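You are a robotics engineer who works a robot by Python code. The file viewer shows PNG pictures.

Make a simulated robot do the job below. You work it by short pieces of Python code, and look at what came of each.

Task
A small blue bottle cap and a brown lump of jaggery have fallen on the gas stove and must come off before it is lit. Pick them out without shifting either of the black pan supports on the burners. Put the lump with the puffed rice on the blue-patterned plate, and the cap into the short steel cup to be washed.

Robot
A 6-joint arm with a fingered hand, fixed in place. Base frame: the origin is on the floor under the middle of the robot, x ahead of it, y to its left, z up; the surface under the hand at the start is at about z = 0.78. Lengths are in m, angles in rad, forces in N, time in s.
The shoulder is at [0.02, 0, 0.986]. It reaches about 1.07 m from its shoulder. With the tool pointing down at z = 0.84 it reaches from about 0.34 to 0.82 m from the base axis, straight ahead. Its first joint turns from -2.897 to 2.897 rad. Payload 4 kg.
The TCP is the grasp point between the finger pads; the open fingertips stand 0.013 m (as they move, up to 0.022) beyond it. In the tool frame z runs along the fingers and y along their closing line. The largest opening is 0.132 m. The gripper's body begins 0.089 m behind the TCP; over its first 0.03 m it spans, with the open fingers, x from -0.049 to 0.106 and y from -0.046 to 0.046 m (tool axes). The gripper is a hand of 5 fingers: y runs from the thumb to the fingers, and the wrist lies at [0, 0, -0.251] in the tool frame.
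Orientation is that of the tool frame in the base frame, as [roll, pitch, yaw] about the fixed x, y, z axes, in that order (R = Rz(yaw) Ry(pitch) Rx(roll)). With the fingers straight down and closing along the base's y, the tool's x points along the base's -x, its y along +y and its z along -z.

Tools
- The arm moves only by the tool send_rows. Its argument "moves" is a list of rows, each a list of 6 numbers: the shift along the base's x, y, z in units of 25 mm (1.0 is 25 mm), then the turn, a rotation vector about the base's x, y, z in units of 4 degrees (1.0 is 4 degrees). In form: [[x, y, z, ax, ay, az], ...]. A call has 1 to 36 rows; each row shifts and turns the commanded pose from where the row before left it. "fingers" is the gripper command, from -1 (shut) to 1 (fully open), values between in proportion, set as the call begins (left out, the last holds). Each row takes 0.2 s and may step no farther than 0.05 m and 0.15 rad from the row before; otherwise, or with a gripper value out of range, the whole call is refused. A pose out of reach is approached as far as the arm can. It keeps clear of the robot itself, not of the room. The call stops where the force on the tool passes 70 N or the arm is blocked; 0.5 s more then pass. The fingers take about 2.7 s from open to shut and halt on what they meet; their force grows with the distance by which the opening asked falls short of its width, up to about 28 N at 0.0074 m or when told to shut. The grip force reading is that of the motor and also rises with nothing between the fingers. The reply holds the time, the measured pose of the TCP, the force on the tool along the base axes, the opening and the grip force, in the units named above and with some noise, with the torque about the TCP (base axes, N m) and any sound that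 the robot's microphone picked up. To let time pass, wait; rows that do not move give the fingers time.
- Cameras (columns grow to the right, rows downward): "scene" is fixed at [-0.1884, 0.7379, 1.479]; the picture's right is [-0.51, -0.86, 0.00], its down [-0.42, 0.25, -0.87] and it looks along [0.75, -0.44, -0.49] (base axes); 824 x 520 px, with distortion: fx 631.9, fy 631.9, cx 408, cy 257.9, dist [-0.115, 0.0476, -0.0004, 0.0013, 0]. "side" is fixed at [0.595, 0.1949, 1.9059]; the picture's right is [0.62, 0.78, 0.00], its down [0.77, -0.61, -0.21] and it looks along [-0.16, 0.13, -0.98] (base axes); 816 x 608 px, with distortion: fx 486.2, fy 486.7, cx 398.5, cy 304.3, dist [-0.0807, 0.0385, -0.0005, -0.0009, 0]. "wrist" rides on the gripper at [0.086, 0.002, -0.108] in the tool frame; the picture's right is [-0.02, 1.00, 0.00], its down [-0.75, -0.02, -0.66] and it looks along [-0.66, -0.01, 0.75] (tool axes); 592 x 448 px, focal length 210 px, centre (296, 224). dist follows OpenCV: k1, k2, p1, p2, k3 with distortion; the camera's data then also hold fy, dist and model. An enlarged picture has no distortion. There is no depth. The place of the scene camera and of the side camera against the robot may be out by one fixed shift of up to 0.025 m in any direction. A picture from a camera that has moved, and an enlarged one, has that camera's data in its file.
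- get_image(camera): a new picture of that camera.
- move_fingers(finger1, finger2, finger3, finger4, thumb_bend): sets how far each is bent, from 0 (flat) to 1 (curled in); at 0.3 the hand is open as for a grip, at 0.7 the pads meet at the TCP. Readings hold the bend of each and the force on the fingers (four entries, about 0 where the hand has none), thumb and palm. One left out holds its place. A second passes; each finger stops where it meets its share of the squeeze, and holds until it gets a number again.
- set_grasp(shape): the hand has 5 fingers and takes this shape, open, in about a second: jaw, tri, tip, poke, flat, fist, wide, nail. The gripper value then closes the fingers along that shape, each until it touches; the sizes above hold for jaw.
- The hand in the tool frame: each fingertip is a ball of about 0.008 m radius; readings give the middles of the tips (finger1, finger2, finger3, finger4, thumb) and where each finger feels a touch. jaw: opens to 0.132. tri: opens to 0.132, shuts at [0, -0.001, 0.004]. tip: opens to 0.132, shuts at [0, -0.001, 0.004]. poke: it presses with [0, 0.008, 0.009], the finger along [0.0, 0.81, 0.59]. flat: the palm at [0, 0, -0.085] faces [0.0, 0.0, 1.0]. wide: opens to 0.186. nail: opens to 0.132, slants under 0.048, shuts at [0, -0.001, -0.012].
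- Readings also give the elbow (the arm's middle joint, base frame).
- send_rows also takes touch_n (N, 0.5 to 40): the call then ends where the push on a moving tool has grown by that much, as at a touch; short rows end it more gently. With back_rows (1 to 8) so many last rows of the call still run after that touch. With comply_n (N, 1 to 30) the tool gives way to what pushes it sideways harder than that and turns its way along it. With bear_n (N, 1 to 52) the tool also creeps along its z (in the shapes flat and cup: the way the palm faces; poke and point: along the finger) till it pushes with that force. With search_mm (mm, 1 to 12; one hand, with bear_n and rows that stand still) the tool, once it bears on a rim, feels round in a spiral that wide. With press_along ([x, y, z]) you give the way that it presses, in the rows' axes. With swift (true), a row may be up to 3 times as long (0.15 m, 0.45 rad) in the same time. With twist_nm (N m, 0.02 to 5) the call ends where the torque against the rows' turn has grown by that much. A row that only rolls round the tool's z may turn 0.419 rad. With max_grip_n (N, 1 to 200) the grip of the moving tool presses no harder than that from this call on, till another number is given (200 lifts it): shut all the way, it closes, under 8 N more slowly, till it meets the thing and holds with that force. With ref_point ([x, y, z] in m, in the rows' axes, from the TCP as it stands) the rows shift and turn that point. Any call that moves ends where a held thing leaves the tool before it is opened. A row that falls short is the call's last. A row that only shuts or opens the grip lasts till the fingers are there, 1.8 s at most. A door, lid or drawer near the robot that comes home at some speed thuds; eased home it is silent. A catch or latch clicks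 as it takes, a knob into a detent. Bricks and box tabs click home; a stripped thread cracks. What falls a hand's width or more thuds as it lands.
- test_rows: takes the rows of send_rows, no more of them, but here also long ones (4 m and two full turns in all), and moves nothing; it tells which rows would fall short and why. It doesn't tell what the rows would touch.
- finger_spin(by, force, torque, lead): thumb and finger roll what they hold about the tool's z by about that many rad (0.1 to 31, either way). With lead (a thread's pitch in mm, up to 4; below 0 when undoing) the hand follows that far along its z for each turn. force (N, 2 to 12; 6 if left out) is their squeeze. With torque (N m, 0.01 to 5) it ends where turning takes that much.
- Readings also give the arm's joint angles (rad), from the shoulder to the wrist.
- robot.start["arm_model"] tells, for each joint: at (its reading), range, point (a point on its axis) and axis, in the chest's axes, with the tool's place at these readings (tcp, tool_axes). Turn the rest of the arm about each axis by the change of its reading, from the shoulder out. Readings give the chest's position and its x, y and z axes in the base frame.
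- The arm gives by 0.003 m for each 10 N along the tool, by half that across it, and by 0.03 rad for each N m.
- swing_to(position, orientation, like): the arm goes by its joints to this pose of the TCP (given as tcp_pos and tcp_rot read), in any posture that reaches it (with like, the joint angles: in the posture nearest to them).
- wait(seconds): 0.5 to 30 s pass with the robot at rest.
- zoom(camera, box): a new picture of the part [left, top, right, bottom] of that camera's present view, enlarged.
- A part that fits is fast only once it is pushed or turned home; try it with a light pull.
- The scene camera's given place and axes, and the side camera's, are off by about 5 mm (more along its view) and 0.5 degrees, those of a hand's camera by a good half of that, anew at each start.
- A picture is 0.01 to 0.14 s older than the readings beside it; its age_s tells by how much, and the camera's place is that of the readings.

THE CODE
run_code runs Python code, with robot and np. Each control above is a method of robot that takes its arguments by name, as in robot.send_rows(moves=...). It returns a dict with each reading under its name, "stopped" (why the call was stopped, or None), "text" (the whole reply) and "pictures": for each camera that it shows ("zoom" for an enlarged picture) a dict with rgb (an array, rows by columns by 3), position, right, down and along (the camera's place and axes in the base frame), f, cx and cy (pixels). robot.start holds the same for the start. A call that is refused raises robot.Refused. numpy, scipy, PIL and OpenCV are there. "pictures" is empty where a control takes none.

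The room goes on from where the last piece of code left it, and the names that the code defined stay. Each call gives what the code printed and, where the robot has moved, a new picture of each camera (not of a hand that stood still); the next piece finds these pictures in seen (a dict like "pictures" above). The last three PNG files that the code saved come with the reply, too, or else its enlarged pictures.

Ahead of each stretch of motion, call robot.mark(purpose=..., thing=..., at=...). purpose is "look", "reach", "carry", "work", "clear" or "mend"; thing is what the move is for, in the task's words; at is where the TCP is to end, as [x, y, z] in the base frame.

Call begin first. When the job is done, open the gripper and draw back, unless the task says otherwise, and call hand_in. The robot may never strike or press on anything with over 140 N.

Request:
begin()

```text
The code runs in /workdir/runs/start0.
t: 0.0
tcp_pos: [0.3066, 0.3537, 1.1981]
tcp_rot: [3.14, 0.0, 3.14]
contact_force: [-0.2, -0.3, 0.9]
moment: [0.03, 0.0, -0.04]
finger_gap: 0.1318
gripper_force: 0.0
shape: jaw
bend: [0.3, 0.3, 0.3, 0.3, 0.3]
finger forces: [0.1, 0.0, 0.1, 0.0, 0.1, 0.0]
fingertips: [[0.0353, 0.0738, 0.0057], [0.0122, 0.0735, 0.0052], [-0.0126, 0.0742, 0.005], [-0.0357, 0.0739, 0.005], [0.0004, -0.0757, 0.0032]]
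joint angles: [-0.89, 0.126, 0.0, 1.51, 0.0, 1.506, -0.681]
elbow: [0.0809, 0.0766, 1.4308]
chest position: [0.0001, 0.0001, 0.9862]
chest axes: [[1.0, 0.0, 0.0], [0.0, 1.0, 0.0], [0.0, 0.0, 1.0]]
at 0 s; pictures: scene, wrist, side
```

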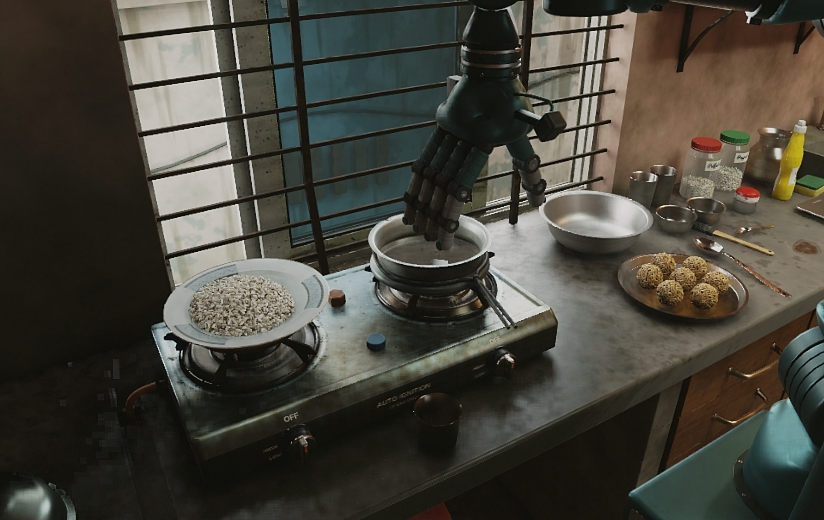

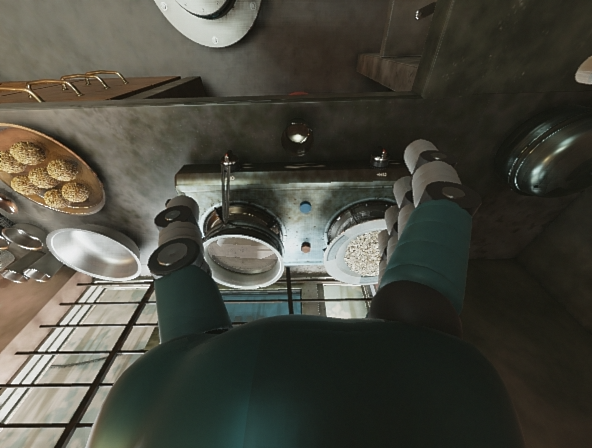

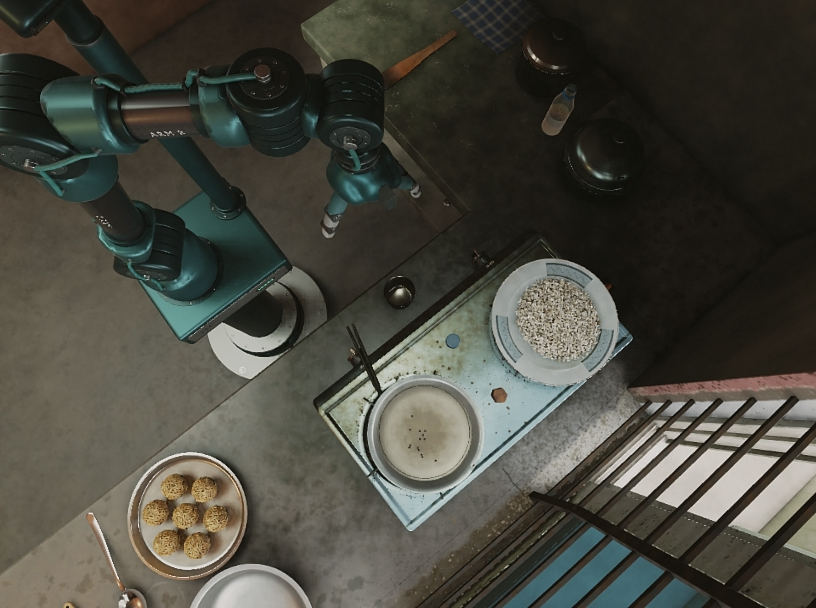

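```python
import numpy as np, cv2
from PIL import Image
print(robot.start.keys())
print(robot.start['arm_model'])
for k,v in robot.start['pictures'].items():
    print(k,{a:b for a,b in v.items() if a!='rgb'})
Z={}
def zoom(cam,box,name):
    r=robot.zoom(camera=cam,box=box)
    p=r['pictures']['zoom']
    Z[name]=p
    Image.fromarray(p['rgb']).save(name+'.png')
    print(name,p['rgb'].shape,{a:b for a,b in p.items() if a!='rgb'})
    return p
zoom('scene',[280,250,440,370],'z1')
zoom('side',[410,310,550,420],'z2')
zoom('wrist',[240,170,380,280],'z3')
```

```text
dict_keys(['stopped', 'text', 't', 'tcp_pos', 'tcp_rot', 'contact_force', 'moment', 'finger_gap', 'gripper_force', 'shape', 'bend', 'finger forces', 'fingertips', 'joint angles', 'elbow', 'chest position', 'chest axes', 'pictures', 'arm_model'])
{'at': [-0.89012, 0.12514, 0.0, 1.50988, -0.00017, 1.50657, -0.6805], 'range': [[-2.86234, 2.86234], [-1.46608, 2.05949], [0.0, 0.0], [0.03491, 2.56563], [-1.46608, 1.46608], [-2.00713, 2.00713], [-3.00197, 3.00197]], 'point': [[0.02, 0.0, -0.1761], [0.02, 0.0, 0.0], [0.0307, 0.0132, 0.1354], [0.0809, 0.0752, 0.4461], [0.2541, 0.2891, 0.4689], [0.3069, 0.3543, 0.4635], [0.3069, 0.3543, 0.3935]], 'axis': [[0.0, 0.0, -1.0], [-0.7771, 0.6293, 0.0], [0.0, 0.0, 0.0], [-0.7771, 0.6293, 0.0], [-0.0404, -0.0499, -0.9979], [-0.7773, 0.6292, 0.0], [0.0, 0.0, -1.0]], 'slides': [False, False, False, False, False, False, False], 'tcp': [0.3069, 0.3543, 0.2121], 'tool_axes': [[-1.0, -0.0001, 0.0], [-0.0001, 1.0, 0.0], [0.0, 0.0, -1.0]]}
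scene {'position': array([-0.1884,  0.7379,  1.479 ]), 'right': array([-0.5075, -0.8617,  0.    ]), 'down': array([-0.4212,  0.2481, -0.8724]), 'along': array([ 0.7517, -0.4427, -0.4888]), 'f': 631.9, 'cx': 408.0, 'cy': 257.9, 'fy': 631.9, 'dist': array([-0.115 ,  0.0476, -0.0004,  0.0013,  0.    ]), 'model': 'radial', 'age_s': 0.045}
wrist {'position': array([0.2214, 0.3559, 1.3054]), 'right': array([2.180e-02, 9.998e-01, 7.000e-04]), 'down': array([ 0.7533, -0.0169,  0.6574]), 'along': array([ 0.6573, -0.0138, -0.7535]), 'f': 210.3, 'cx': 296.0, 'cy': 224.0, 'age_s': 0.035}
side {'position': array([0.595 , 0.1949, 1.9059]), 'right': array([0.621 , 0.7838, 0.    ]), 'down': array([ 0.7665, -0.6073, -0.2089]), 'along': array([-0.1637,  0.1297, -0.9779]), 'f': 486.2, 'cx': 398.5, 'cy': 304.3, 'fy': 486.7, 'dist': array([-0.0807,  0.0385, -0.0005, -0.0009,  0.    ]), 'model': 'radial', 'age_s': 0.036}
z1 (517, 824, 3) {'position': array([-0.1884,  0.7379,  1.479 ]), 'right': array([-0.5075, -0.8617,  0.    ]), 'down': array([-0.4212,  0.2481, -0.8724]), 'along': array([ 0.7517, -0.4427, -0.4888]), 'f': 2700.4, 'cx': 619.3, 'cy': 33.9, 'age_s': 0.045}
z2 (606, 816, 3) {'position': array([0.595 , 0.1949, 1.9059]), 'right': array([0.621 , 0.7838, 0.    ]), 'down': array([ 0.7665, -0.6073, -0.2089]), 'along': array([-0.1637,  0.1297, -0.9779]), 'f': 2645.1, 'cx': -40.8, 'cy': -31.3, 'age_s': 0.036}
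z3 (448, 592, 3) {'position': array([0.2214, 0.3559, 1.3054]), 'right': array([2.180e-02, 9.998e-01, 7.000e-04]), 'down': array([ 0.7533, -0.0169,  0.6574]), 'along': array([ 0.6573, -0.0138, -0.7535]), 'f': 856.5, 'cx': 239.0, 'cy': 219.9, 'age_s': 0.035}
at 0 s; pictures: z1.png, z2.png, z3.png
```

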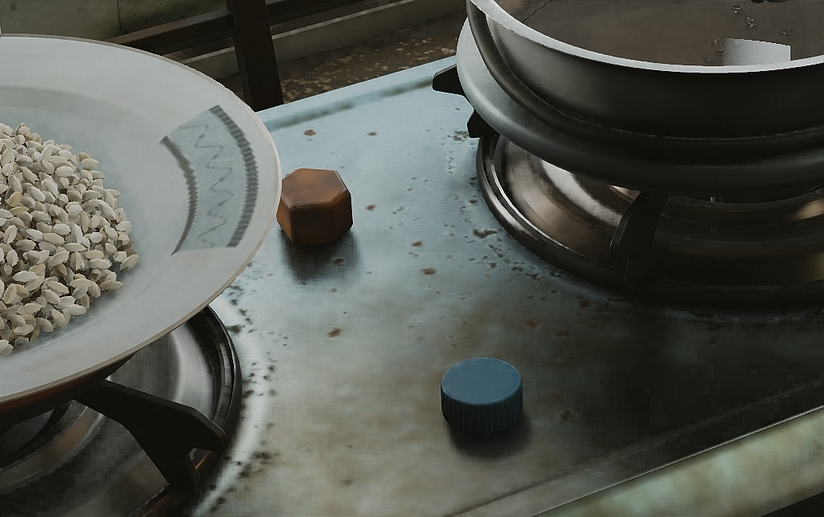

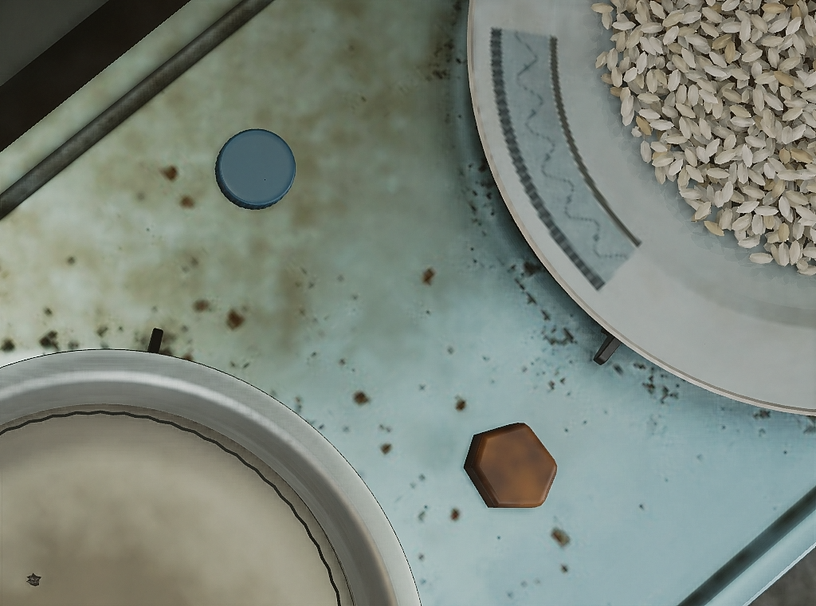

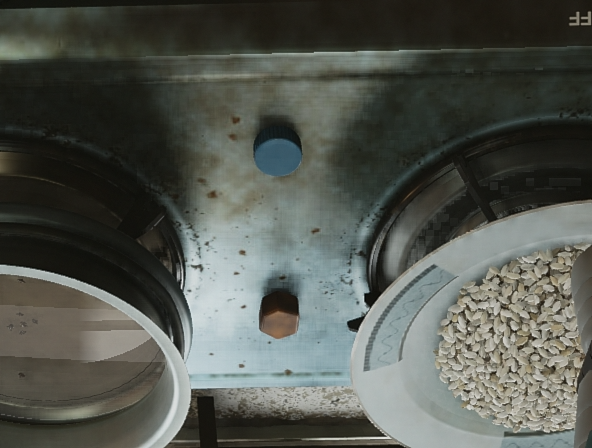

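```python
zoom('scene',[380,370,500,470],'z4')
zoom('scene',[600,110,824,280],'z5')
zoom('side',[360,250,450,330],'z6')
```

```text
z4 (517, 824, 3) {'position': array([-0.1884,  0.7379,  1.479 ]), 'right': array([-0.5075, -0.8617,  0.    ]), 'down': array([-0.4212,  0.2481, -0.8724]), 'along': array([ 0.7517, -0.4427, -0.4888]), 'f': 3180.5, 'cx': 248.9, 'cy': -566.8, 'age_s': 0.045}
z5 (517, 824, 3) {'position': array([-0.1884,  0.7379,  1.479 ]), 'right': array([-0.5075, -0.8617,  0.    ]), 'down': array([-0.4212,  0.2481, -0.8724]), 'along': array([ 0.7517, -0.4427, -0.4888]), 'f': 1836.2, 'cx': -474.6, 'cy': 449.8, 'age_s': 0.045}
z6 (606, 816, 3) {'position': array([0.595 , 0.1949, 1.9059]), 'right': array([0.621 , 0.7838, 0.    ]), 'down': array([ 0.7665, -0.6073, -0.2089]), 'along': array([-0.1637,  0.1297, -0.9779]), 'f': 3680.6, 'cx': 358.3, 'cy': 411.2, 'age_s': 0.036}
at 0 s; pictures: z4.png, z5.png, z6.png
```

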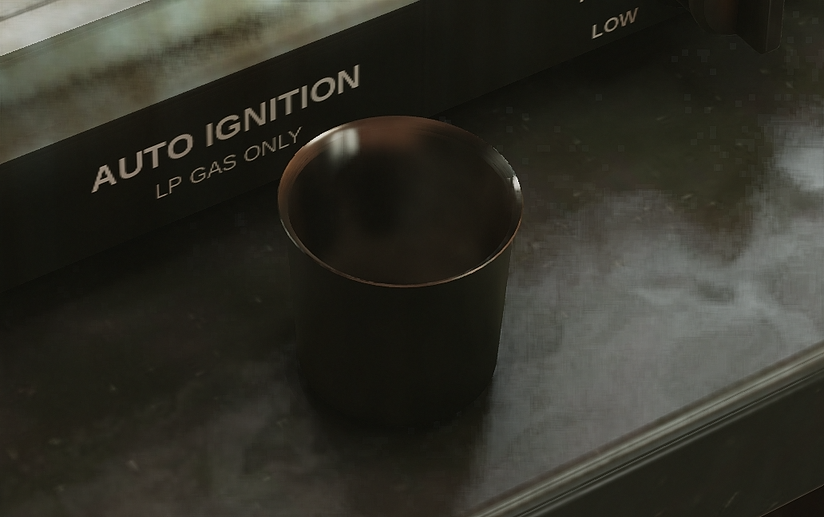

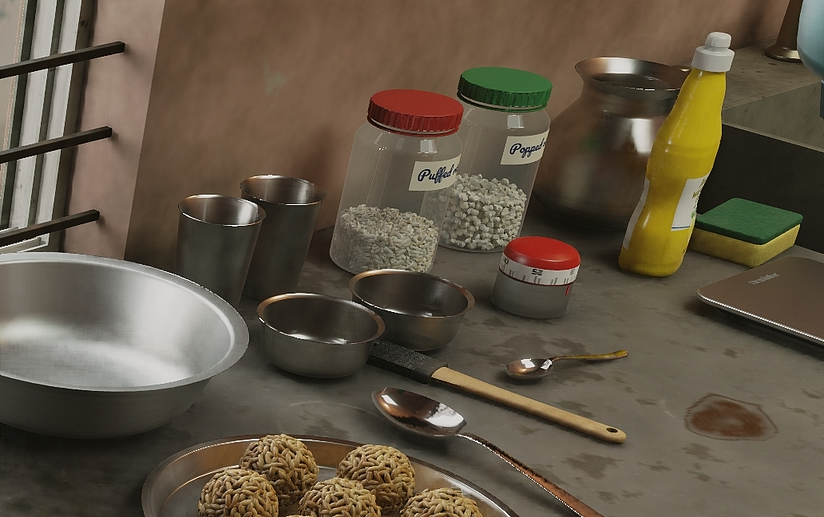

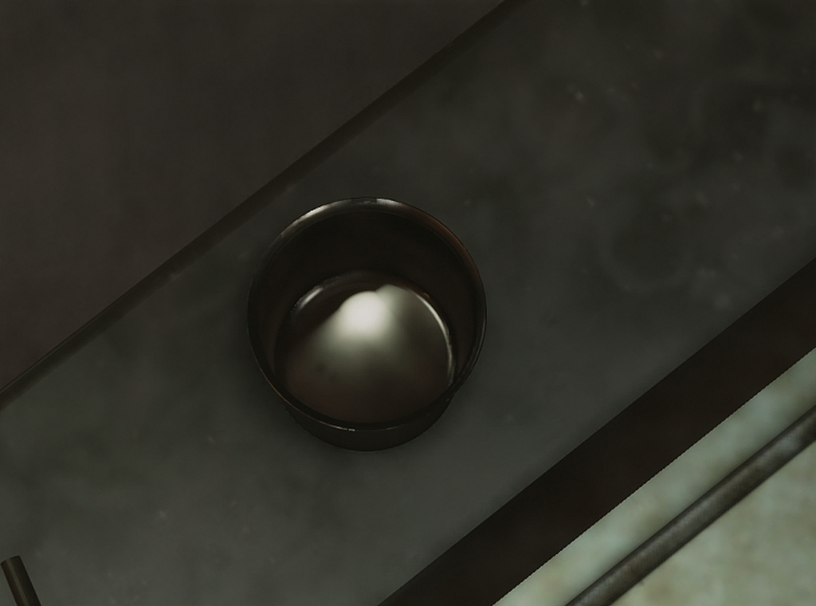

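```python
def ray(p,u,v):
    if 'dist' in p:
        K=np.array([[p['f'],0,p['cx']],[0,p.get('fy',p['f']),p['cy']],[0,0,1]])
        x,y=cv2.undistortPoints(np.array([[[u,v]]],float),K,np.array(p['dist']))[0,0]
    else:
        x,y=(u-p['cx'])/p['f'],(v-p['cy'])/p['f']
    d=np.array(p['along'])+x*np.array(p['right'])+y*np.array(p['down'])
    return np.array(p['position'],float),d/np.linalg.norm(d)
def tri(*obs):
    A=np.zeros((3,3));b=np.zeros(3);R=[]
    for p,u,v in obs:
        o,d=ray(p,u,v);M=np.eye(3)-np.outer(d,d);A+=M;b+=M@o;R.append((o,M))
    X=np.linalg.solve(A,b)
    return X.round(4),[round(float(np.linalg.norm(M@(X-o))),4) for o,M in R]
def onz(p,u,v,z):
    o,d=ray(p,u,v);return o+d*(z-o[2])/d[2]
def proj(p,X):
    X=np.atleast_2d(X)-p['position']
    x=X@p['right']/(X@p['along']);y=X@p['down']/(X@p['along'])
    if 'dist' in p:
        k1,k2,p1,p2,k3=p['dist'];r2=x*x+y*y;s=1+k1*r2+k2*r2*r2
        x,y=x*s+2*p1*x*y+p2*(r2+2*x*x),y*s+p1*(r2+2*y*y)+2*p2*x*y
    return np.stack([p['cx']+p['f']*x,p['cy']+p.get('fy',p['f'])*y],1)
print('cap top',tri((Z['z1'],481.5,381),(Z['z2'],257.5,167),(Z['z3'],277.5,156)))
print('cap s/s',tri((Z['z1'],481.5,381),(Z['z2'],257.5,167)))
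print('cap side/w',tri((Z['z2'],257.5,167),(Z['z3'],277.5,156)))
print('cap scene/w',tri((Z['z1'],481.5,381),(Z['z3'],277.5,156)))
print('lump top',tri((Z['z1'],314,187),(Z['z2'],517,465),(Z['z3'],279,323)))
print('lump top',tri((Z['z1'],314,187),(Z['z2'],517,465)))
print('cup rim',tri((Z['z4'],400.5,201),(Z['z6'],367,313.5)))
zoom('wrist',[260,105,335,165],'z7')
zoom('scene',[150,240,350,400],'z8')
zoom('side',[470,240,640,400],'z9')
```

```text
cap top (array([0.5526, 0.371 , 0.8662]), [0.0079, 0.0064, 0.003])
cap s/s (array([0.5535, 0.3694, 0.8667]), [0.0069, 0.0069])
cap side/w (array([0.5566, 0.3753, 0.8591]), [0.0014, 0.0014])
cap scene/w (array([0.5386, 0.3717, 0.8783]), [0.0029, 0.0029])
lump top (array([0.7027, 0.3727, 0.8726]), [0.01, 0.0078, 0.003])
lump top (array([0.7033, 0.3711, 0.8726]), [0.0088, 0.0088])
cup rim (array([0.3907, 0.3527, 0.8356]), [0.0058, 0.0058])
z7 (448, 592, 3) {'position': array([0.2214, 0.3559, 1.3054]), 'right': array([2.180e-02, 9.998e-01, 7.000e-04]), 'down': array([ 0.7533, -0.0169,  0.6574]), 'along': array([ 0.6573, -0.0138, -0.7535]), 'f': 1570.3, 'cx': 284.8, 'cy': 888.5, 'age_s': 0.035}
z8 (517, 824, 3) {'position': array([-0.1884,  0.7379,  1.479 ]), 'right': array([-0.5075, -0.8617,  0.    ]), 'down': array([-0.4212,  0.2481, -0.8724]), 'along': array([ 0.7517, -0.4427, -0.4888]), 'f': 1993.2, 'cx': 921.2, 'cy': 57.2, 'age_s': 0.045}
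z9 (606, 816, 3) {'position': array([0.595 , 0.1949, 1.9059]), 'right': array([0.621 , 0.7838, 0.    ]), 'down': array([ 0.7665, -0.6073, -0.2089]), 'along': array([-0.1637,  0.1297, -0.9779]), 'f': 1803.6, 'cx': -183.1, 'cy': 242.7, 'age_s': 0.036}
at 0 s; pictures: z7.png, z8.png, z9.png
```

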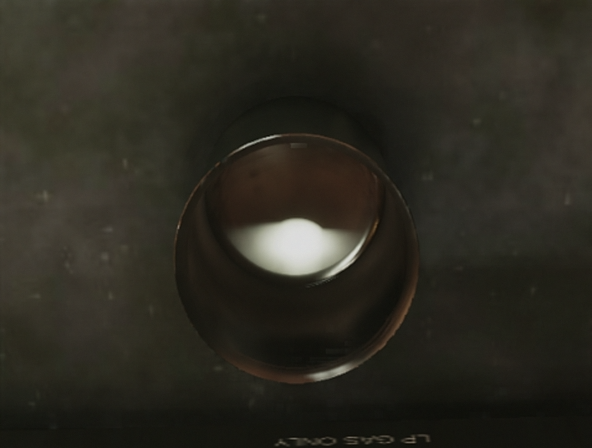

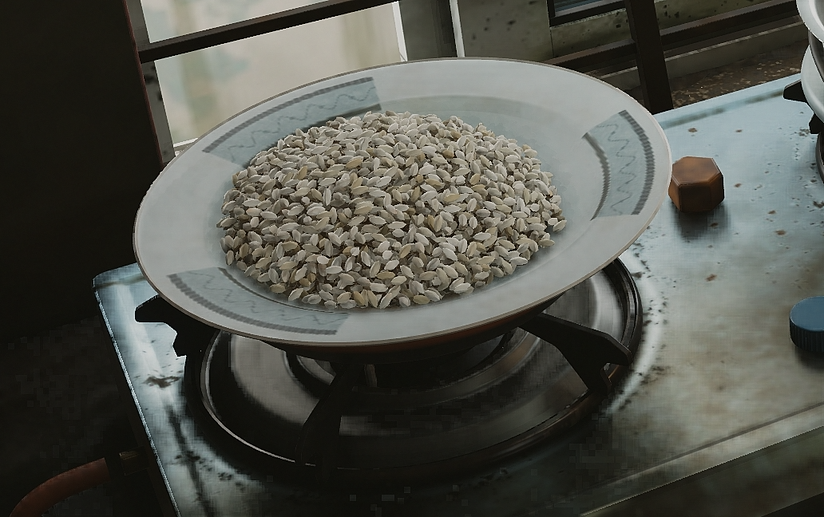

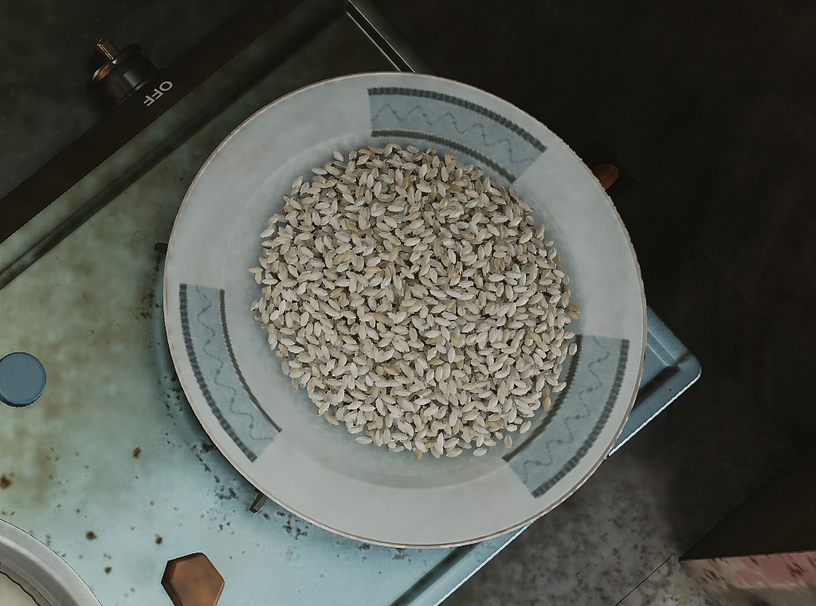

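```python
zoom('scene',[385,80,585,270],'h1')
zoom('side',[300,130,440,250],'h2')
zoom('scene',[350,200,540,345],'p1')
P0=robot.start['pictures']
from scipy.spatial.transform import Rotation as Rot
R0=Rot.from_euler('xyz',robot.start['tcp_rot']).as_matrix()
tips=np.array(robot.start['tcp_pos'])+np.array(robot.start['fingertips'])@R0.T
print(tips)
print(proj(Z['h1'],tips));print(proj(Z['h2'],tips))
```

```text
h1 (517, 824, 3) {'position': array([-0.1884,  0.7379,  1.479 ]), 'right': array([-0.5075, -0.8617,  0.    ]), 'down': array([-0.4212,  0.2481, -0.8724]), 'along': array([ 0.7517, -0.4427, -0.4888]), 'f': 1693.7, 'cx': 202.1, 'cy': 484.6, 'age_s': 0.045}
h2 (606, 816, 3) {'position': array([0.595 , 0.1949, 1.9059]), 'right': array([0.621 , 0.7838, 0.    ]), 'down': array([ 0.7665, -0.6073, -0.2089]), 'along': array([-0.1637,  0.1297, -0.9779]), 'f': 2416.7, 'cx': 551.0, 'cy': 875.6, 'age_s': 0.036}
p1 (517, 824, 3) {'position': array([-0.1884,  0.7379,  1.479 ]), 'right': array([-0.5075, -0.8617,  0.    ]), 'down': array([-0.4212,  0.2481, -0.8724]), 'along': array([ 0.7517, -0.4427, -0.4888]), 'f': 2240.4, 'cx': 279.6, 'cy': 206.2, 'age_s': 0.045}
[[0.2714176  0.42756511 1.19251755]
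 [0.29451709 0.42722753 1.19301707]
 [0.31931817 0.42788771 1.19321818]
 [0.34241766 0.42755092 1.1932177 ]
 [0.30607944 0.27800593 1.19477944]]
[[294.68180687 428.2161714 ]
 [261.946677   402.62771936]
 [226.45586246 378.00472971]
 [197.18456789 356.18413043]
 [546.76359732 308.12006332]]
[[493.4838422  131.80554741]
 [536.98885923 183.0957921 ]
 [586.72841267 237.45781886]
 [631.18873668 290.60788116]
 [184.45609789 479.88971661]]
at 0 s; pictures: h1.png, h2.png, p1.png
```

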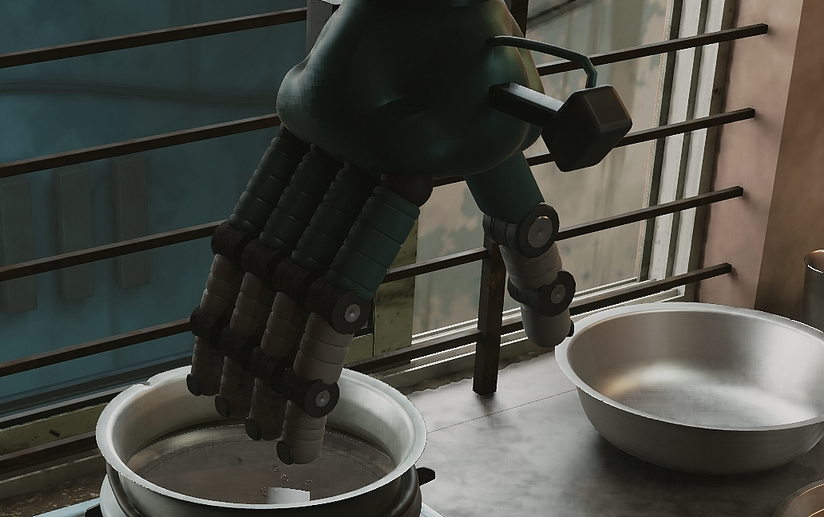

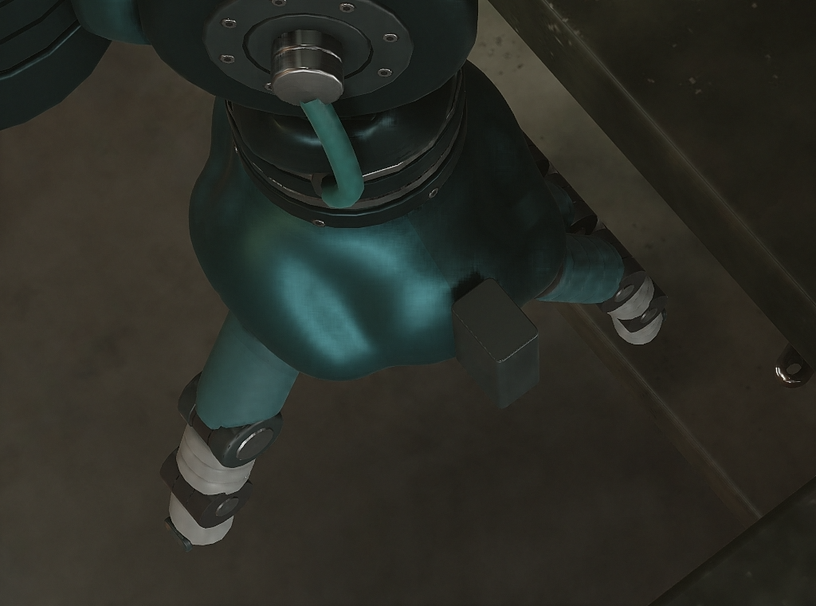

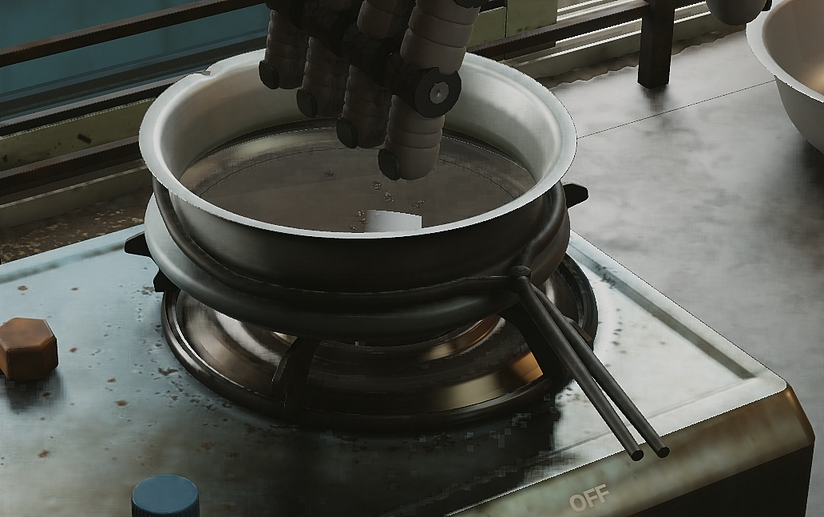

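```python
from scipy.optimize import least_squares
def adj(p,t,w):
    q=dict(p);Rm=Rot.from_rotvec(w).as_matrix()
    q['position']=np.array(p['position'])+t
    for k in('right','down','along'):q[k]=Rm@np.array(p[k])
    return q
CAM={'z1':0,'z4':0,'z5':0,'z8':0,'h1':0,'p1':0,'z2':1,'z6':1,'z9':1,'h2':1,'z3':2,'z7':2}
pts={'cap':[('z1',481.5,381),('z2',257.5,167),('z3',277.5,156)],
'lump':[('z1',314,187),('z2',517,465),('z3',279,323)],
'cup':[('z4',400.5,201),('z6',367,313.5),('z7',297,258)],
's1':[('z1',335,333),('z2',429,275),('z3',315,231)],
's2':[('z1',428,271),('z2',361,398),('z3',242,253)],
's3':[('z1',532,324),('z2',235,319),('z3',213,194)],
's4':[('z1',568,415),('z2',187,202),('z3',234,136)],
's5':[('z1',418,244),('z2',386,449),('z3',241,281)],
'pl1':[('z1',235,247),('z2',496,28),('z3',436,266)],
'pl2':[('z1',214,107),('z2',600,287),('z3',367,368)],
'pl3':[('z8',171,275),('z9',543,150)],
'pl4':[('z8',335,331),('z9',369,91)],
'pl5':[('z8',205,150),('z9',624,340)],
'pl6':[('z8',372,79),('z9',535,493)],
}
fixed=[(tips[0],'h1',299,445),(tips[1],'h1',265,422),(tips[4],'h1',548,327),(tips[4],'h2',202,517),(tips[3],'h2',640,322)]
def bundle(pts,fixed,ncam=3):
    names=list(pts)
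    X0=np.concatenate([np.zeros(6*ncam)]+[tri(*[(Z[n],u,v) for n,u,v in pts[k]])[0] for k in names])
    def cam(x,n):
        i=CAM[n];return adj(Z[n],x[6*i:6*i+3],x[6*i+3:6*i+6])
    def res(x):
        r=[]
        for i in range(ncam):
            r+=list(x[6*i:6*i+3]/(0.015 if i<2 else 0.002))+list(x[6*i+3:6*i+6]/(0.006 if i<2 else 0.004))
        for j,k in enumerate(names):
            X=x[6*ncam+3*j:6*ncam+3*j+3]
            for n,u,v in pts[k]: r+=list((proj(cam(x,n),X)[0]-[u,v])/2)
        for X,n,u,v in fixed: r+=list((proj(cam(x,n),X)[0]-[u,v])/5)
        return np.array(r)
    s=least_squares(res,X0)
    print('cost',s.cost);print(s.x[:6*ncam].reshape(-1,6).round(4))
    out={k:s.x[6*ncam+3*j:6*ncam+3*j+3] for j,k in enumerate(names)}
    for k in names: print(k,out[k].round(4),[ (proj(cam(s.x,n),out[k])[0]-[u,v]).round(1).tolist() for n,u,v in pts[k]])
    return s.x[:6*ncam].reshape(-1,6),out
C,out=bundle(pts,fixed)
```

```text
cost 33.56250704310441
[[-0.0087  0.0009  0.01    0.0024 -0.0039  0.0092]
 [-0.0071  0.0045  0.0032 -0.0049  0.006  -0.0045]
 [ 0.0006  0.      0.0008  0.001  -0.0012 -0.0026]]
cap [0.5449 0.3733 0.8789] [[1.0, 0.8], [0.1, -0.1], [0.9, 1.9]]
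lump [0.6939 0.3754 0.8845] [[-0.8, 0.7], [-1.6, 0.4], [1.3, 2.1]]
cup [0.3828 0.3564 0.8483] [[1.6, 1.0], [0.3, -0.5], [0.4, 1.6]]
s1 [0.6193 0.4006 0.8653] [[0.7, 0.1], [-0.0, 0.3], [1.5, 0.3]]
s2 [0.6392 0.3492 0.8655] [[1.8, 0.5], [1.2, -0.1], [0.8, 0.7]]
s3 [0.5849 0.3304 0.8654] [[1.0, 0.6], [0.8, -0.3], [-0.1, 1.0]]
s4 [0.5366 0.3443 0.8591] [[-6.6, -3.1], [-3.8, 1.0], [-2.5, -6.4]]
s5 [0.6602 0.3444 0.8663] [[-0.5, -2.1], [2.4, -0.8], [-4.2, -5.3]]
pl1 [0.5634 0.4602 0.9585] [[-0.9, -0.4], [-1.2, 0.6], [0.8, -0.3]]
pl2 [0.658  0.4281 0.9571] [[1.3, 1.8], [0.5, -0.3], [0.4, 3.1]]
pl3 [0.6304 0.6636 0.9547] [[0.4, 0.1], [0.4, -0.2]]
pl4 [0.5462 0.6108 0.9574] [[-0.3, -0.1], [-0.3, 0.1]]
pl5 [0.7337 0.625  0.955 ] [[0.9, 0.3], [0.9, -0.3]]
pl6 [0.7628 0.531  0.9554] [[-0.9, -0.3], [-0.9, 0.3]]
at 0 s; pictures: none, as the robot has not moved
```

```python
pts.pop('s4');pts.pop('s5')
C,out=bundle(pts,fixed)
def cal(p,i): return adj(p,C[i,:3],C[i,3:])
A={n:cal(Z[n],CAM[n]) for n in CAM}
zoom('side',[350,350,510,510],'p2');CAM['p2']=1;A['p2']=cal(Z['p2'],1)
zoom('side',[480,376,520,416],'l2');CAM['l2']=1;A['l2']=cal(Z['l2'],1)
zoom('scene',[312,280,362,316],'l1');CAM['l1']=0;A['l1']=cal(Z['l1'],0)
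```

```text
cost 7.953965224632943
[[-0.0085  0.0023  0.0122  0.003  -0.0014  0.0076]
 [-0.0084  0.0043  0.0021 -0.0048  0.0051 -0.0059]
 [ 0.0004 -0.      0.0006  0.0006 -0.0019 -0.001 ]]
cap [0.5448 0.3733 0.8778] [[0.2, 0.3], [-0.2, -0.0], [0.3, 0.7]]
lump [0.6939 0.3752 0.8833] [[-1.6, 0.0], [-1.7, 0.3], [0.2, 0.7]]
cup [0.3828 0.3564 0.8472] [[-0.0, 0.0], [-0.3, 0.1], [0.3, 0.1]]
s1 [0.6193 0.4005 0.8642] [[-0.1, -0.5], [-0.2, 0.3], [0.6, -0.9]]
s2 [0.6391 0.349  0.8643] [[0.9, -0.2], [1.0, -0.1], [-0.1, -0.7]]
s3 [0.5848 0.3303 0.8643] [[0.0, -0.1], [0.5, -0.2], [-0.8, -0.4]]
pl1 [0.5633 0.4602 0.9577] [[-1.4, -0.8], [-1.1, 0.3], [-0.1, -1.1]]
pl2 [0.6579 0.4281 0.9562] [[0.8, 1.2], [0.6, -0.5], [-0.7, 2.0]]
pl3 [0.6308 0.6637 0.9536] [[0.5, 0.2], [0.6, -0.2]]
pl4 [0.5465 0.6109 0.9564] [[-0.1, -0.0], [-0.1, 0.0]]
pl5 [0.734  0.6249 0.9537] [[0.9, 0.3], [0.9, -0.4]]
pl6 [0.7629 0.5309 0.9542] [[-1.0, -0.3], [-1.0, 0.3]]
p2 (606, 816, 3) {'position': array([0.595 , 0.1949, 1.9059]), 'right': array([0.621 , 0.7838, 0.    ]), 'down': array([ 0.7665, -0.6073, -0.2089]), 'along': array([-0.1637,  0.1297, -0.9779]), 'f': 1799.9, 'cx': 288.4, 'cy': -169.3, 'age_s': 0.036}
l2 (606, 816, 3) {'position': array([0.595 , 0.1949, 1.9059]), 'right': array([0.621 , 0.7838, 0.    ]), 'down': array([ 0.7665, -0.6073, -0.2089]), 'along': array([-0.1637,  0.1297, -0.9779]), 'f': 7229.7, 'cx': -1113.2, 'cy': -1070.1, 'age_s': 0.036}
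l1 (517, 824, 3) {'position': array([-0.1884,  0.7379,  1.479 ]), 'right': array([-0.5075, -0.8617,  0.    ]), 'down': array([-0.4212,  0.2481, -0.8724]), 'along': array([ 0.7517, -0.4427, -0.4888]), 'f': 9010.0, 'cx': 1427.5, 'cy': -315.0, 'age_s': 0.045}
at 0 s; pictures: p2.png, l2.png, l1.png
```

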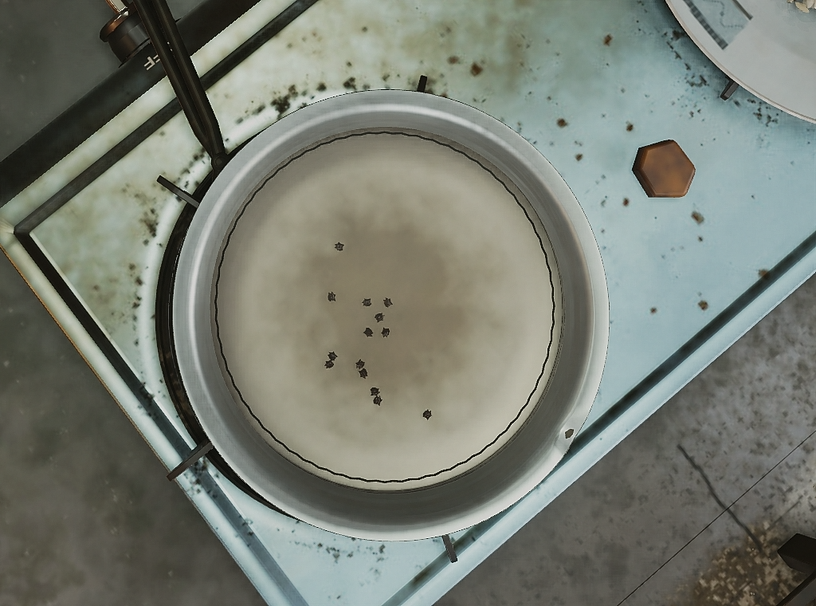

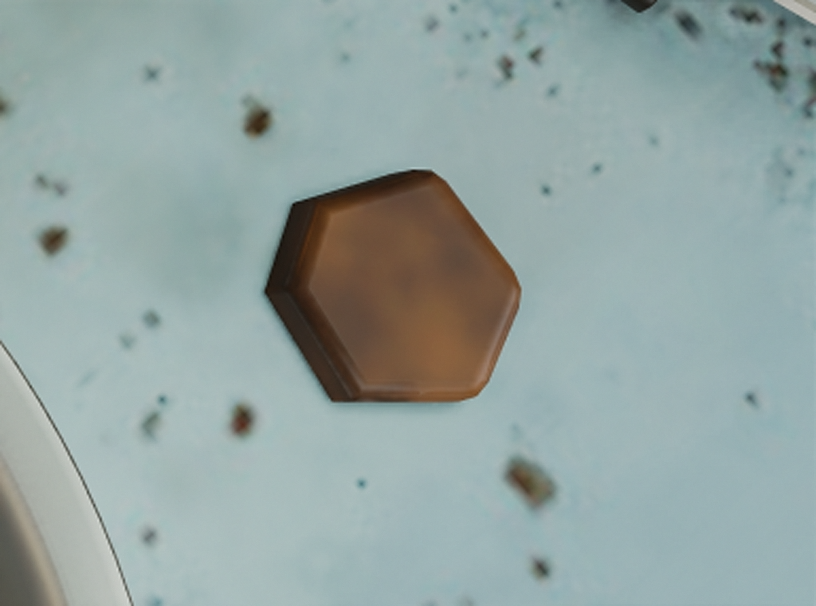

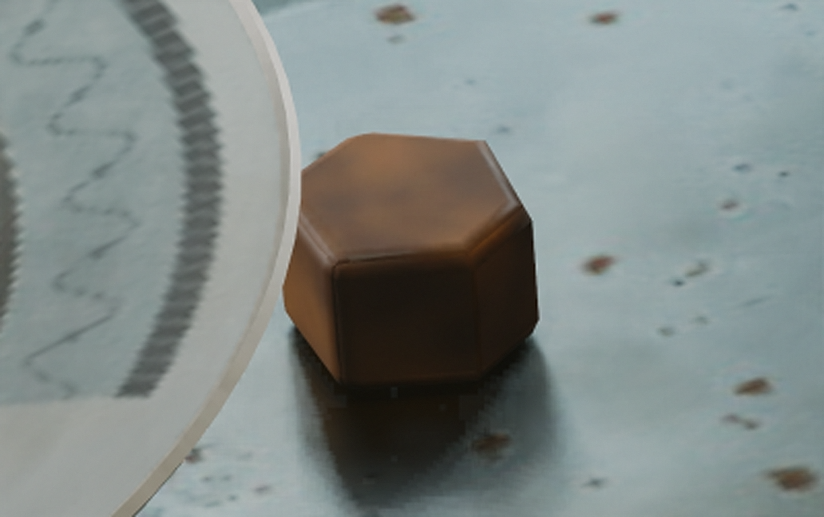

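```python
hexpx=[(313,207),(432,171),(521,290),(478,399),(355,398),(290,290)]
H=np.array([onz(A['l2'],u,v,0.881) for u,v in hexpx])
print(H.round(4),H.mean(0))
for i in range(6):
    e=H[(i+1)%6]-H[i];n=np.array([e[1],-e[0]]);n/=np.linalg.norm(n)
    if n@((H[i]-H.mean(0))[:2])<0:n=-n
    print(i,'len %.4f'%np.linalg.norm(e),'normal deg %.1f'%np.degrees(np.arctan2(n[1],n[0])),'dist %.4f'%(n@(H[i]-H.mean(0))[:2]),'mid',((H[i]+H[(i+1)%6])/2-H.mean(0)).round(4))
def fitcircle(obs,x0):
    def res(x):
        r=[]
        for n,uv in obs:
            for u,v in uv:
                X=onz(A[n],u,v,x[2]);r.append(np.linalg.norm(X[:2]-x[:2])-x[3])
        return r
    s=least_squares(res,x0);return s.x.round(4),np.abs(s.fun).max().round(4)
print('plate',fitcircle([('z9',[(163,300),(390,71),(646,320),(420,548),(230,133),(580,160),(580,490),(240,472)]),('z8',[(133,240),(671,160),(470,58),(340,344),(600,270),(250,102)])],[.65,.55,.96,.13]))
print('pot',fitcircle([('p2',[(173,310),(385,89),(609,315),(395,541),(235,155),(545,155)]),('p1',[(139,137),(577,135),(370,238),(480,219),(230,220),(230,58),(520,75)])],[.65,.2,.98,.11]))
print('cup',fitcircle([('z6',[(248,313),(487,313),(367,197),(367,431)]),('z4',[(278,200),(523,205),(400,116),(402,287)]),('z7',[(175,260),(419,258),(297,134),(297,383)])],[.38,.35,.85,.035]))
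print('cap',fitcircle([('z2',[(219,167),(296,167),(257,129),(257,205)]),('z1',[(441,381),(522,381),(482,358),(482,404)])],[.545,.373,.878,.015]))
print('prong plate',tri((A['z2'],598,361),(A['z3'],349,323)))
print('prong pot back',tri((A['p2'],453,560),(A['p1'],126,243)))
print('prong pot front',tri((A['p2'],424,77),(A['z3'],161,213)),tri((A['p2'],424,77),(A['z1'],617,245)))
print('prong plate front',tri((A['z9'],156,246),(A['z8'],630,352)))
print('tongs',tri((cal(P0['side'],1),348,327),(A['p1'],663,452)),tri((cal(P0['side'],1),353,324),(A['p1'],637,456)))
S0=cal(P0['scene'],0);S1=cal(P0['side'],1)
print('grille post',onz(S1,531,495,0.78),onz(S0,512,222,0.78))
```

```text
[[0.6776 0.3727 0.881 ]
 [0.6843 0.3889 0.881 ]
 [0.7044 0.3878 0.881 ]
 [0.7118 0.3732 0.881 ]
 [0.701  0.36   0.881 ]
 [0.6842 0.3627 0.881 ]] [0.69390206 0.37421548 0.881     ]
0 len 0.0175 normal deg 157.7 dist 0.0145 mid [-0.0129  0.0066 -0.    ]
1 len 0.0201 normal deg 86.7 dist 0.0141 mid [ 0.0004  0.0141 -0.    ]
2 len 0.0163 normal deg 27.1 dist 0.0155 mid [ 0.0142  0.0063 -0.    ]
3 len 0.0171 normal deg -39.2 dist 0.0145 mid [ 0.0125 -0.0076 -0.    ]
4 len 0.0170 normal deg -99.0 dist 0.0129 mid [-0.0013 -0.0129 -0.    ]
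5 len 0.0120 normal deg -146.6 dist 0.0144 mid [-0.013  -0.0065 -0.    ]
plate (array([0.6462, 0.5461, 0.9566, 0.1288]), np.float64(0.0017))
pot (array([0.6501, 0.2068, 0.9739, 0.1089]), np.float64(0.0031))
cup (array([0.3835, 0.3564, 0.8479, 0.0354]), np.float64(0.0011))
cap (array([0.5449, 0.3733, 0.8781, 0.015 ]), np.float64(0.0005))
prong plate (array([0.6832, 0.4242, 0.8931]), [0.0005, 0.0005])
prong pot back (array([0.8145, 0.1973, 0.8227]), [0.0563, 0.0563])
prong pot front (array([0.57  , 0.2999, 0.9005]), [0.0002, 0.0002]) (array([0.5699, 0.3   , 0.9004]), [0.0003, 0.0003])
prong plate front (array([0.5365, 0.4791, 0.9   ]), [0.0004, 0.0004])
tongs (array([0.3924, 0.2149, 0.9383]), [0.0004, 0.0004]) (array([0.3943, 0.2268, 0.9394]), [0.0, 0.0])
grille post [0.91525078 0.30323588 0.78      ] [ 0.92997017 -0.21760126  0.78      ]
at 0 s; pictures: none, as the robot has not moved
```

```python
zoom('scene',[180,265,305,345],'r1');CAM['r1']=0;A['r1']=cal(Z['r1'],0)
zoom('side',[505,272,615,366],'r2');CAM['r2']=1;A['r2']=cal(Z['r2'],1)
def ortho(p,xs,ys,zf):
    X,Y=np.meshgrid(xs,ys,indexing='ij');Zz=zf(X,Y) if callable(zf) else np.full_like(X,zf)
    uv=proj(p,np.stack([X.ravel(),Y.ravel(),Zz.ravel()],1)).astype(np.float32)
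    return cv2.remap(p['rgb'],uv[:,0].reshape(X.shape),uv[:,1].reshape(X.shape),cv2.INTER_LINEAR)
xs=np.arange(0.55,0.745,0.0005);ys=np.arange(0.45,0.645,0.0005)
zs=np.arange(0.92,0.985,0.001);sc=[]
def hp(im):
    g=im.astype(np.float32).mean(2);return cv2.GaussianBlur(g,(0,0),1.5)-cv2.GaussianBlur(g,(0,0),8)
for z in zs:
    a=hp(ortho(A['r1'],xs,ys,z));b=hp(ortho(A['r2'],xs,ys,z))
    B=lambda m:cv2.GaussianBlur(m,(0,0),16)
    sc.append(B(a*b)/np.sqrt(B(a*a)*B(b*b)+1e-6))
sc=np.array(sc);zb=zs[sc.argmax(0)]
np.set_printoptions(linewidth=200,suppress=True)
print(ys[32::40].round(3))
for i in range(32,len(xs),40):print(round(xs[i],3),zb[i,32::40].round(3),sc.max(0)[i,32::40].round(1))

def Rt(th,tilt=0,tdir=0):
    th=np.radians(th);y=np.array([np.cos(th),np.sin(th),0]);z=np.array([0,0,-1.]);R=np.stack([np.cross(y,z),y,z],1)
    d=np.radians(tdir);ax=np.array([np.sin(d),-np.cos(d),0])
    return Rot.from_rotvec(ax*np.radians(tilt)).as_matrix()@R
print(Rt(90).round(2),Rt(0,15,0).round(2))
def row(p0,R0_,p1,R1):
    return list((np.array(p1)-p0)/0.025)+list(Rot.from_matrix(R1@R0_.T).as_rotvec()/np.radians(4))
W=[(np.array(robot.start['tcp_pos']),R0),([.60,.372,1.05],Rt(0)),([.675,.373,1.0],Rt(0)),([.694,.374,.96],Rt(0)),([.694,.374,.883],Rt(0)),([.694,.374,.96],Rt(0)),([.67,.39,1.02],Rt(0,6,35)),([.63,.53,1.02],Rt(40,15,40)),([.63,.53,.975],Rt(40,15,40))]
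rows=[row(np.array(W[i][0]),W[i][1],W[i+1][0],W[i+1][1]) for i in range(len(W)-1)]
print(robot.test_rows(moves=rows)['text'])
```

```text
r1 (517, 824, 3) {'position': array([-0.1884,  0.7379,  1.479 ]), 'right': array([-0.5075, -0.8617,  0.    ]), 'down': array([-0.4212,  0.2481, -0.8724]), 'along': array([ 0.7517, -0.4427, -0.4888]), 'f': 4007.7, 'cx': 1476.3, 'cy': -45.1, 'age_s': 0.045}
r2 (606, 816, 3) {'position': array([0.595 , 0.1949, 1.9059]), 'right': array([0.621 , 0.7838, 0.    ]), 'down': array([ 0.7665, -0.6073, -0.2089]), 'along': array([-0.1637,  0.1297, -0.9779]), 'f': 3083.7, 'cx': -630.0, 'cy': 207.7, 'age_s': 0.036}
[0.466 0.486 0.506 0.526 0.546 0.566 0.586 0.606 0.626]
0.566 [0.962 0.953 0.945 0.951 0.948 0.924 0.948 0.943 0.941] [0.  0.1 0.3 0.3 0.3 0.2 0.4 0.4 0.7]
0.586 [0.951 0.952 0.945 0.958 0.957 0.963 0.963 0.949 0.94 ] [0.4 0.3 0.4 0.3 0.4 0.3 0.3 0.2 0.5]
0.606 [0.932 0.949 0.949 0.959 0.968 0.962 0.962 0.961 0.936] [0.7 0.3 0.2 0.4 0.4 0.3 0.3 0.4 0.3]
0.626 [0.938 0.93  0.963 0.968 0.97  0.971 0.968 0.947 0.958] [0.5 0.2 0.2 0.4 0.4 0.4 0.3 0.3 0.2]
0.646 [0.949 0.945 0.965 0.984 0.972 0.973 0.971 0.935 0.964] [0.4 0.2 0.3 0.3 0.2 0.3 0.3 0.3 0.3]
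0.666 [0.946 0.945 0.95  0.951 0.953 0.971 0.971 0.965 0.964] [0.3 0.3 0.2 0.2 0.3 0.3 0.3 0.3 0.4]
0.686 [0.967 0.927 0.948 0.964 0.97  0.971 0.97  0.965 0.947] [0.7 0.2 0.2 0.3 0.3 0.3 0.2 0.2 0.2]
0.706 [0.966 0.964 0.963 0.946 0.946 0.961 0.968 0.948 0.93 ] [0.8 0.6 0.2 0.2 0.2 0.2 0.2 0.2 0.3]
0.726 [0.965 0.964 0.962 0.961 0.935 0.961 0.973 0.948 0.984] [0.8 0.7 0.7 0.3 0.2 0.4 0.4 0.4 0.4]
[[-1.  0.  0.]
 [ 0.  1.  0.]
 [ 0.  0. -1.]] [[ 0.    0.97  0.26]
 [ 1.    0.    0.  ]
 [ 0.    0.26 -0.97]]
every row is in reach
fingertips at the last pose, as now bent (base frame): [[0.663, 0.604, 0.989], [0.678, 0.587, 0.989], [0.694, 0.568, 0.989], [0.709, 0.551, 0.989], [0.575, 0.484, 0.952]]
at 0 s; pictures: scene, wrist, side, r1.png, r2.png
```

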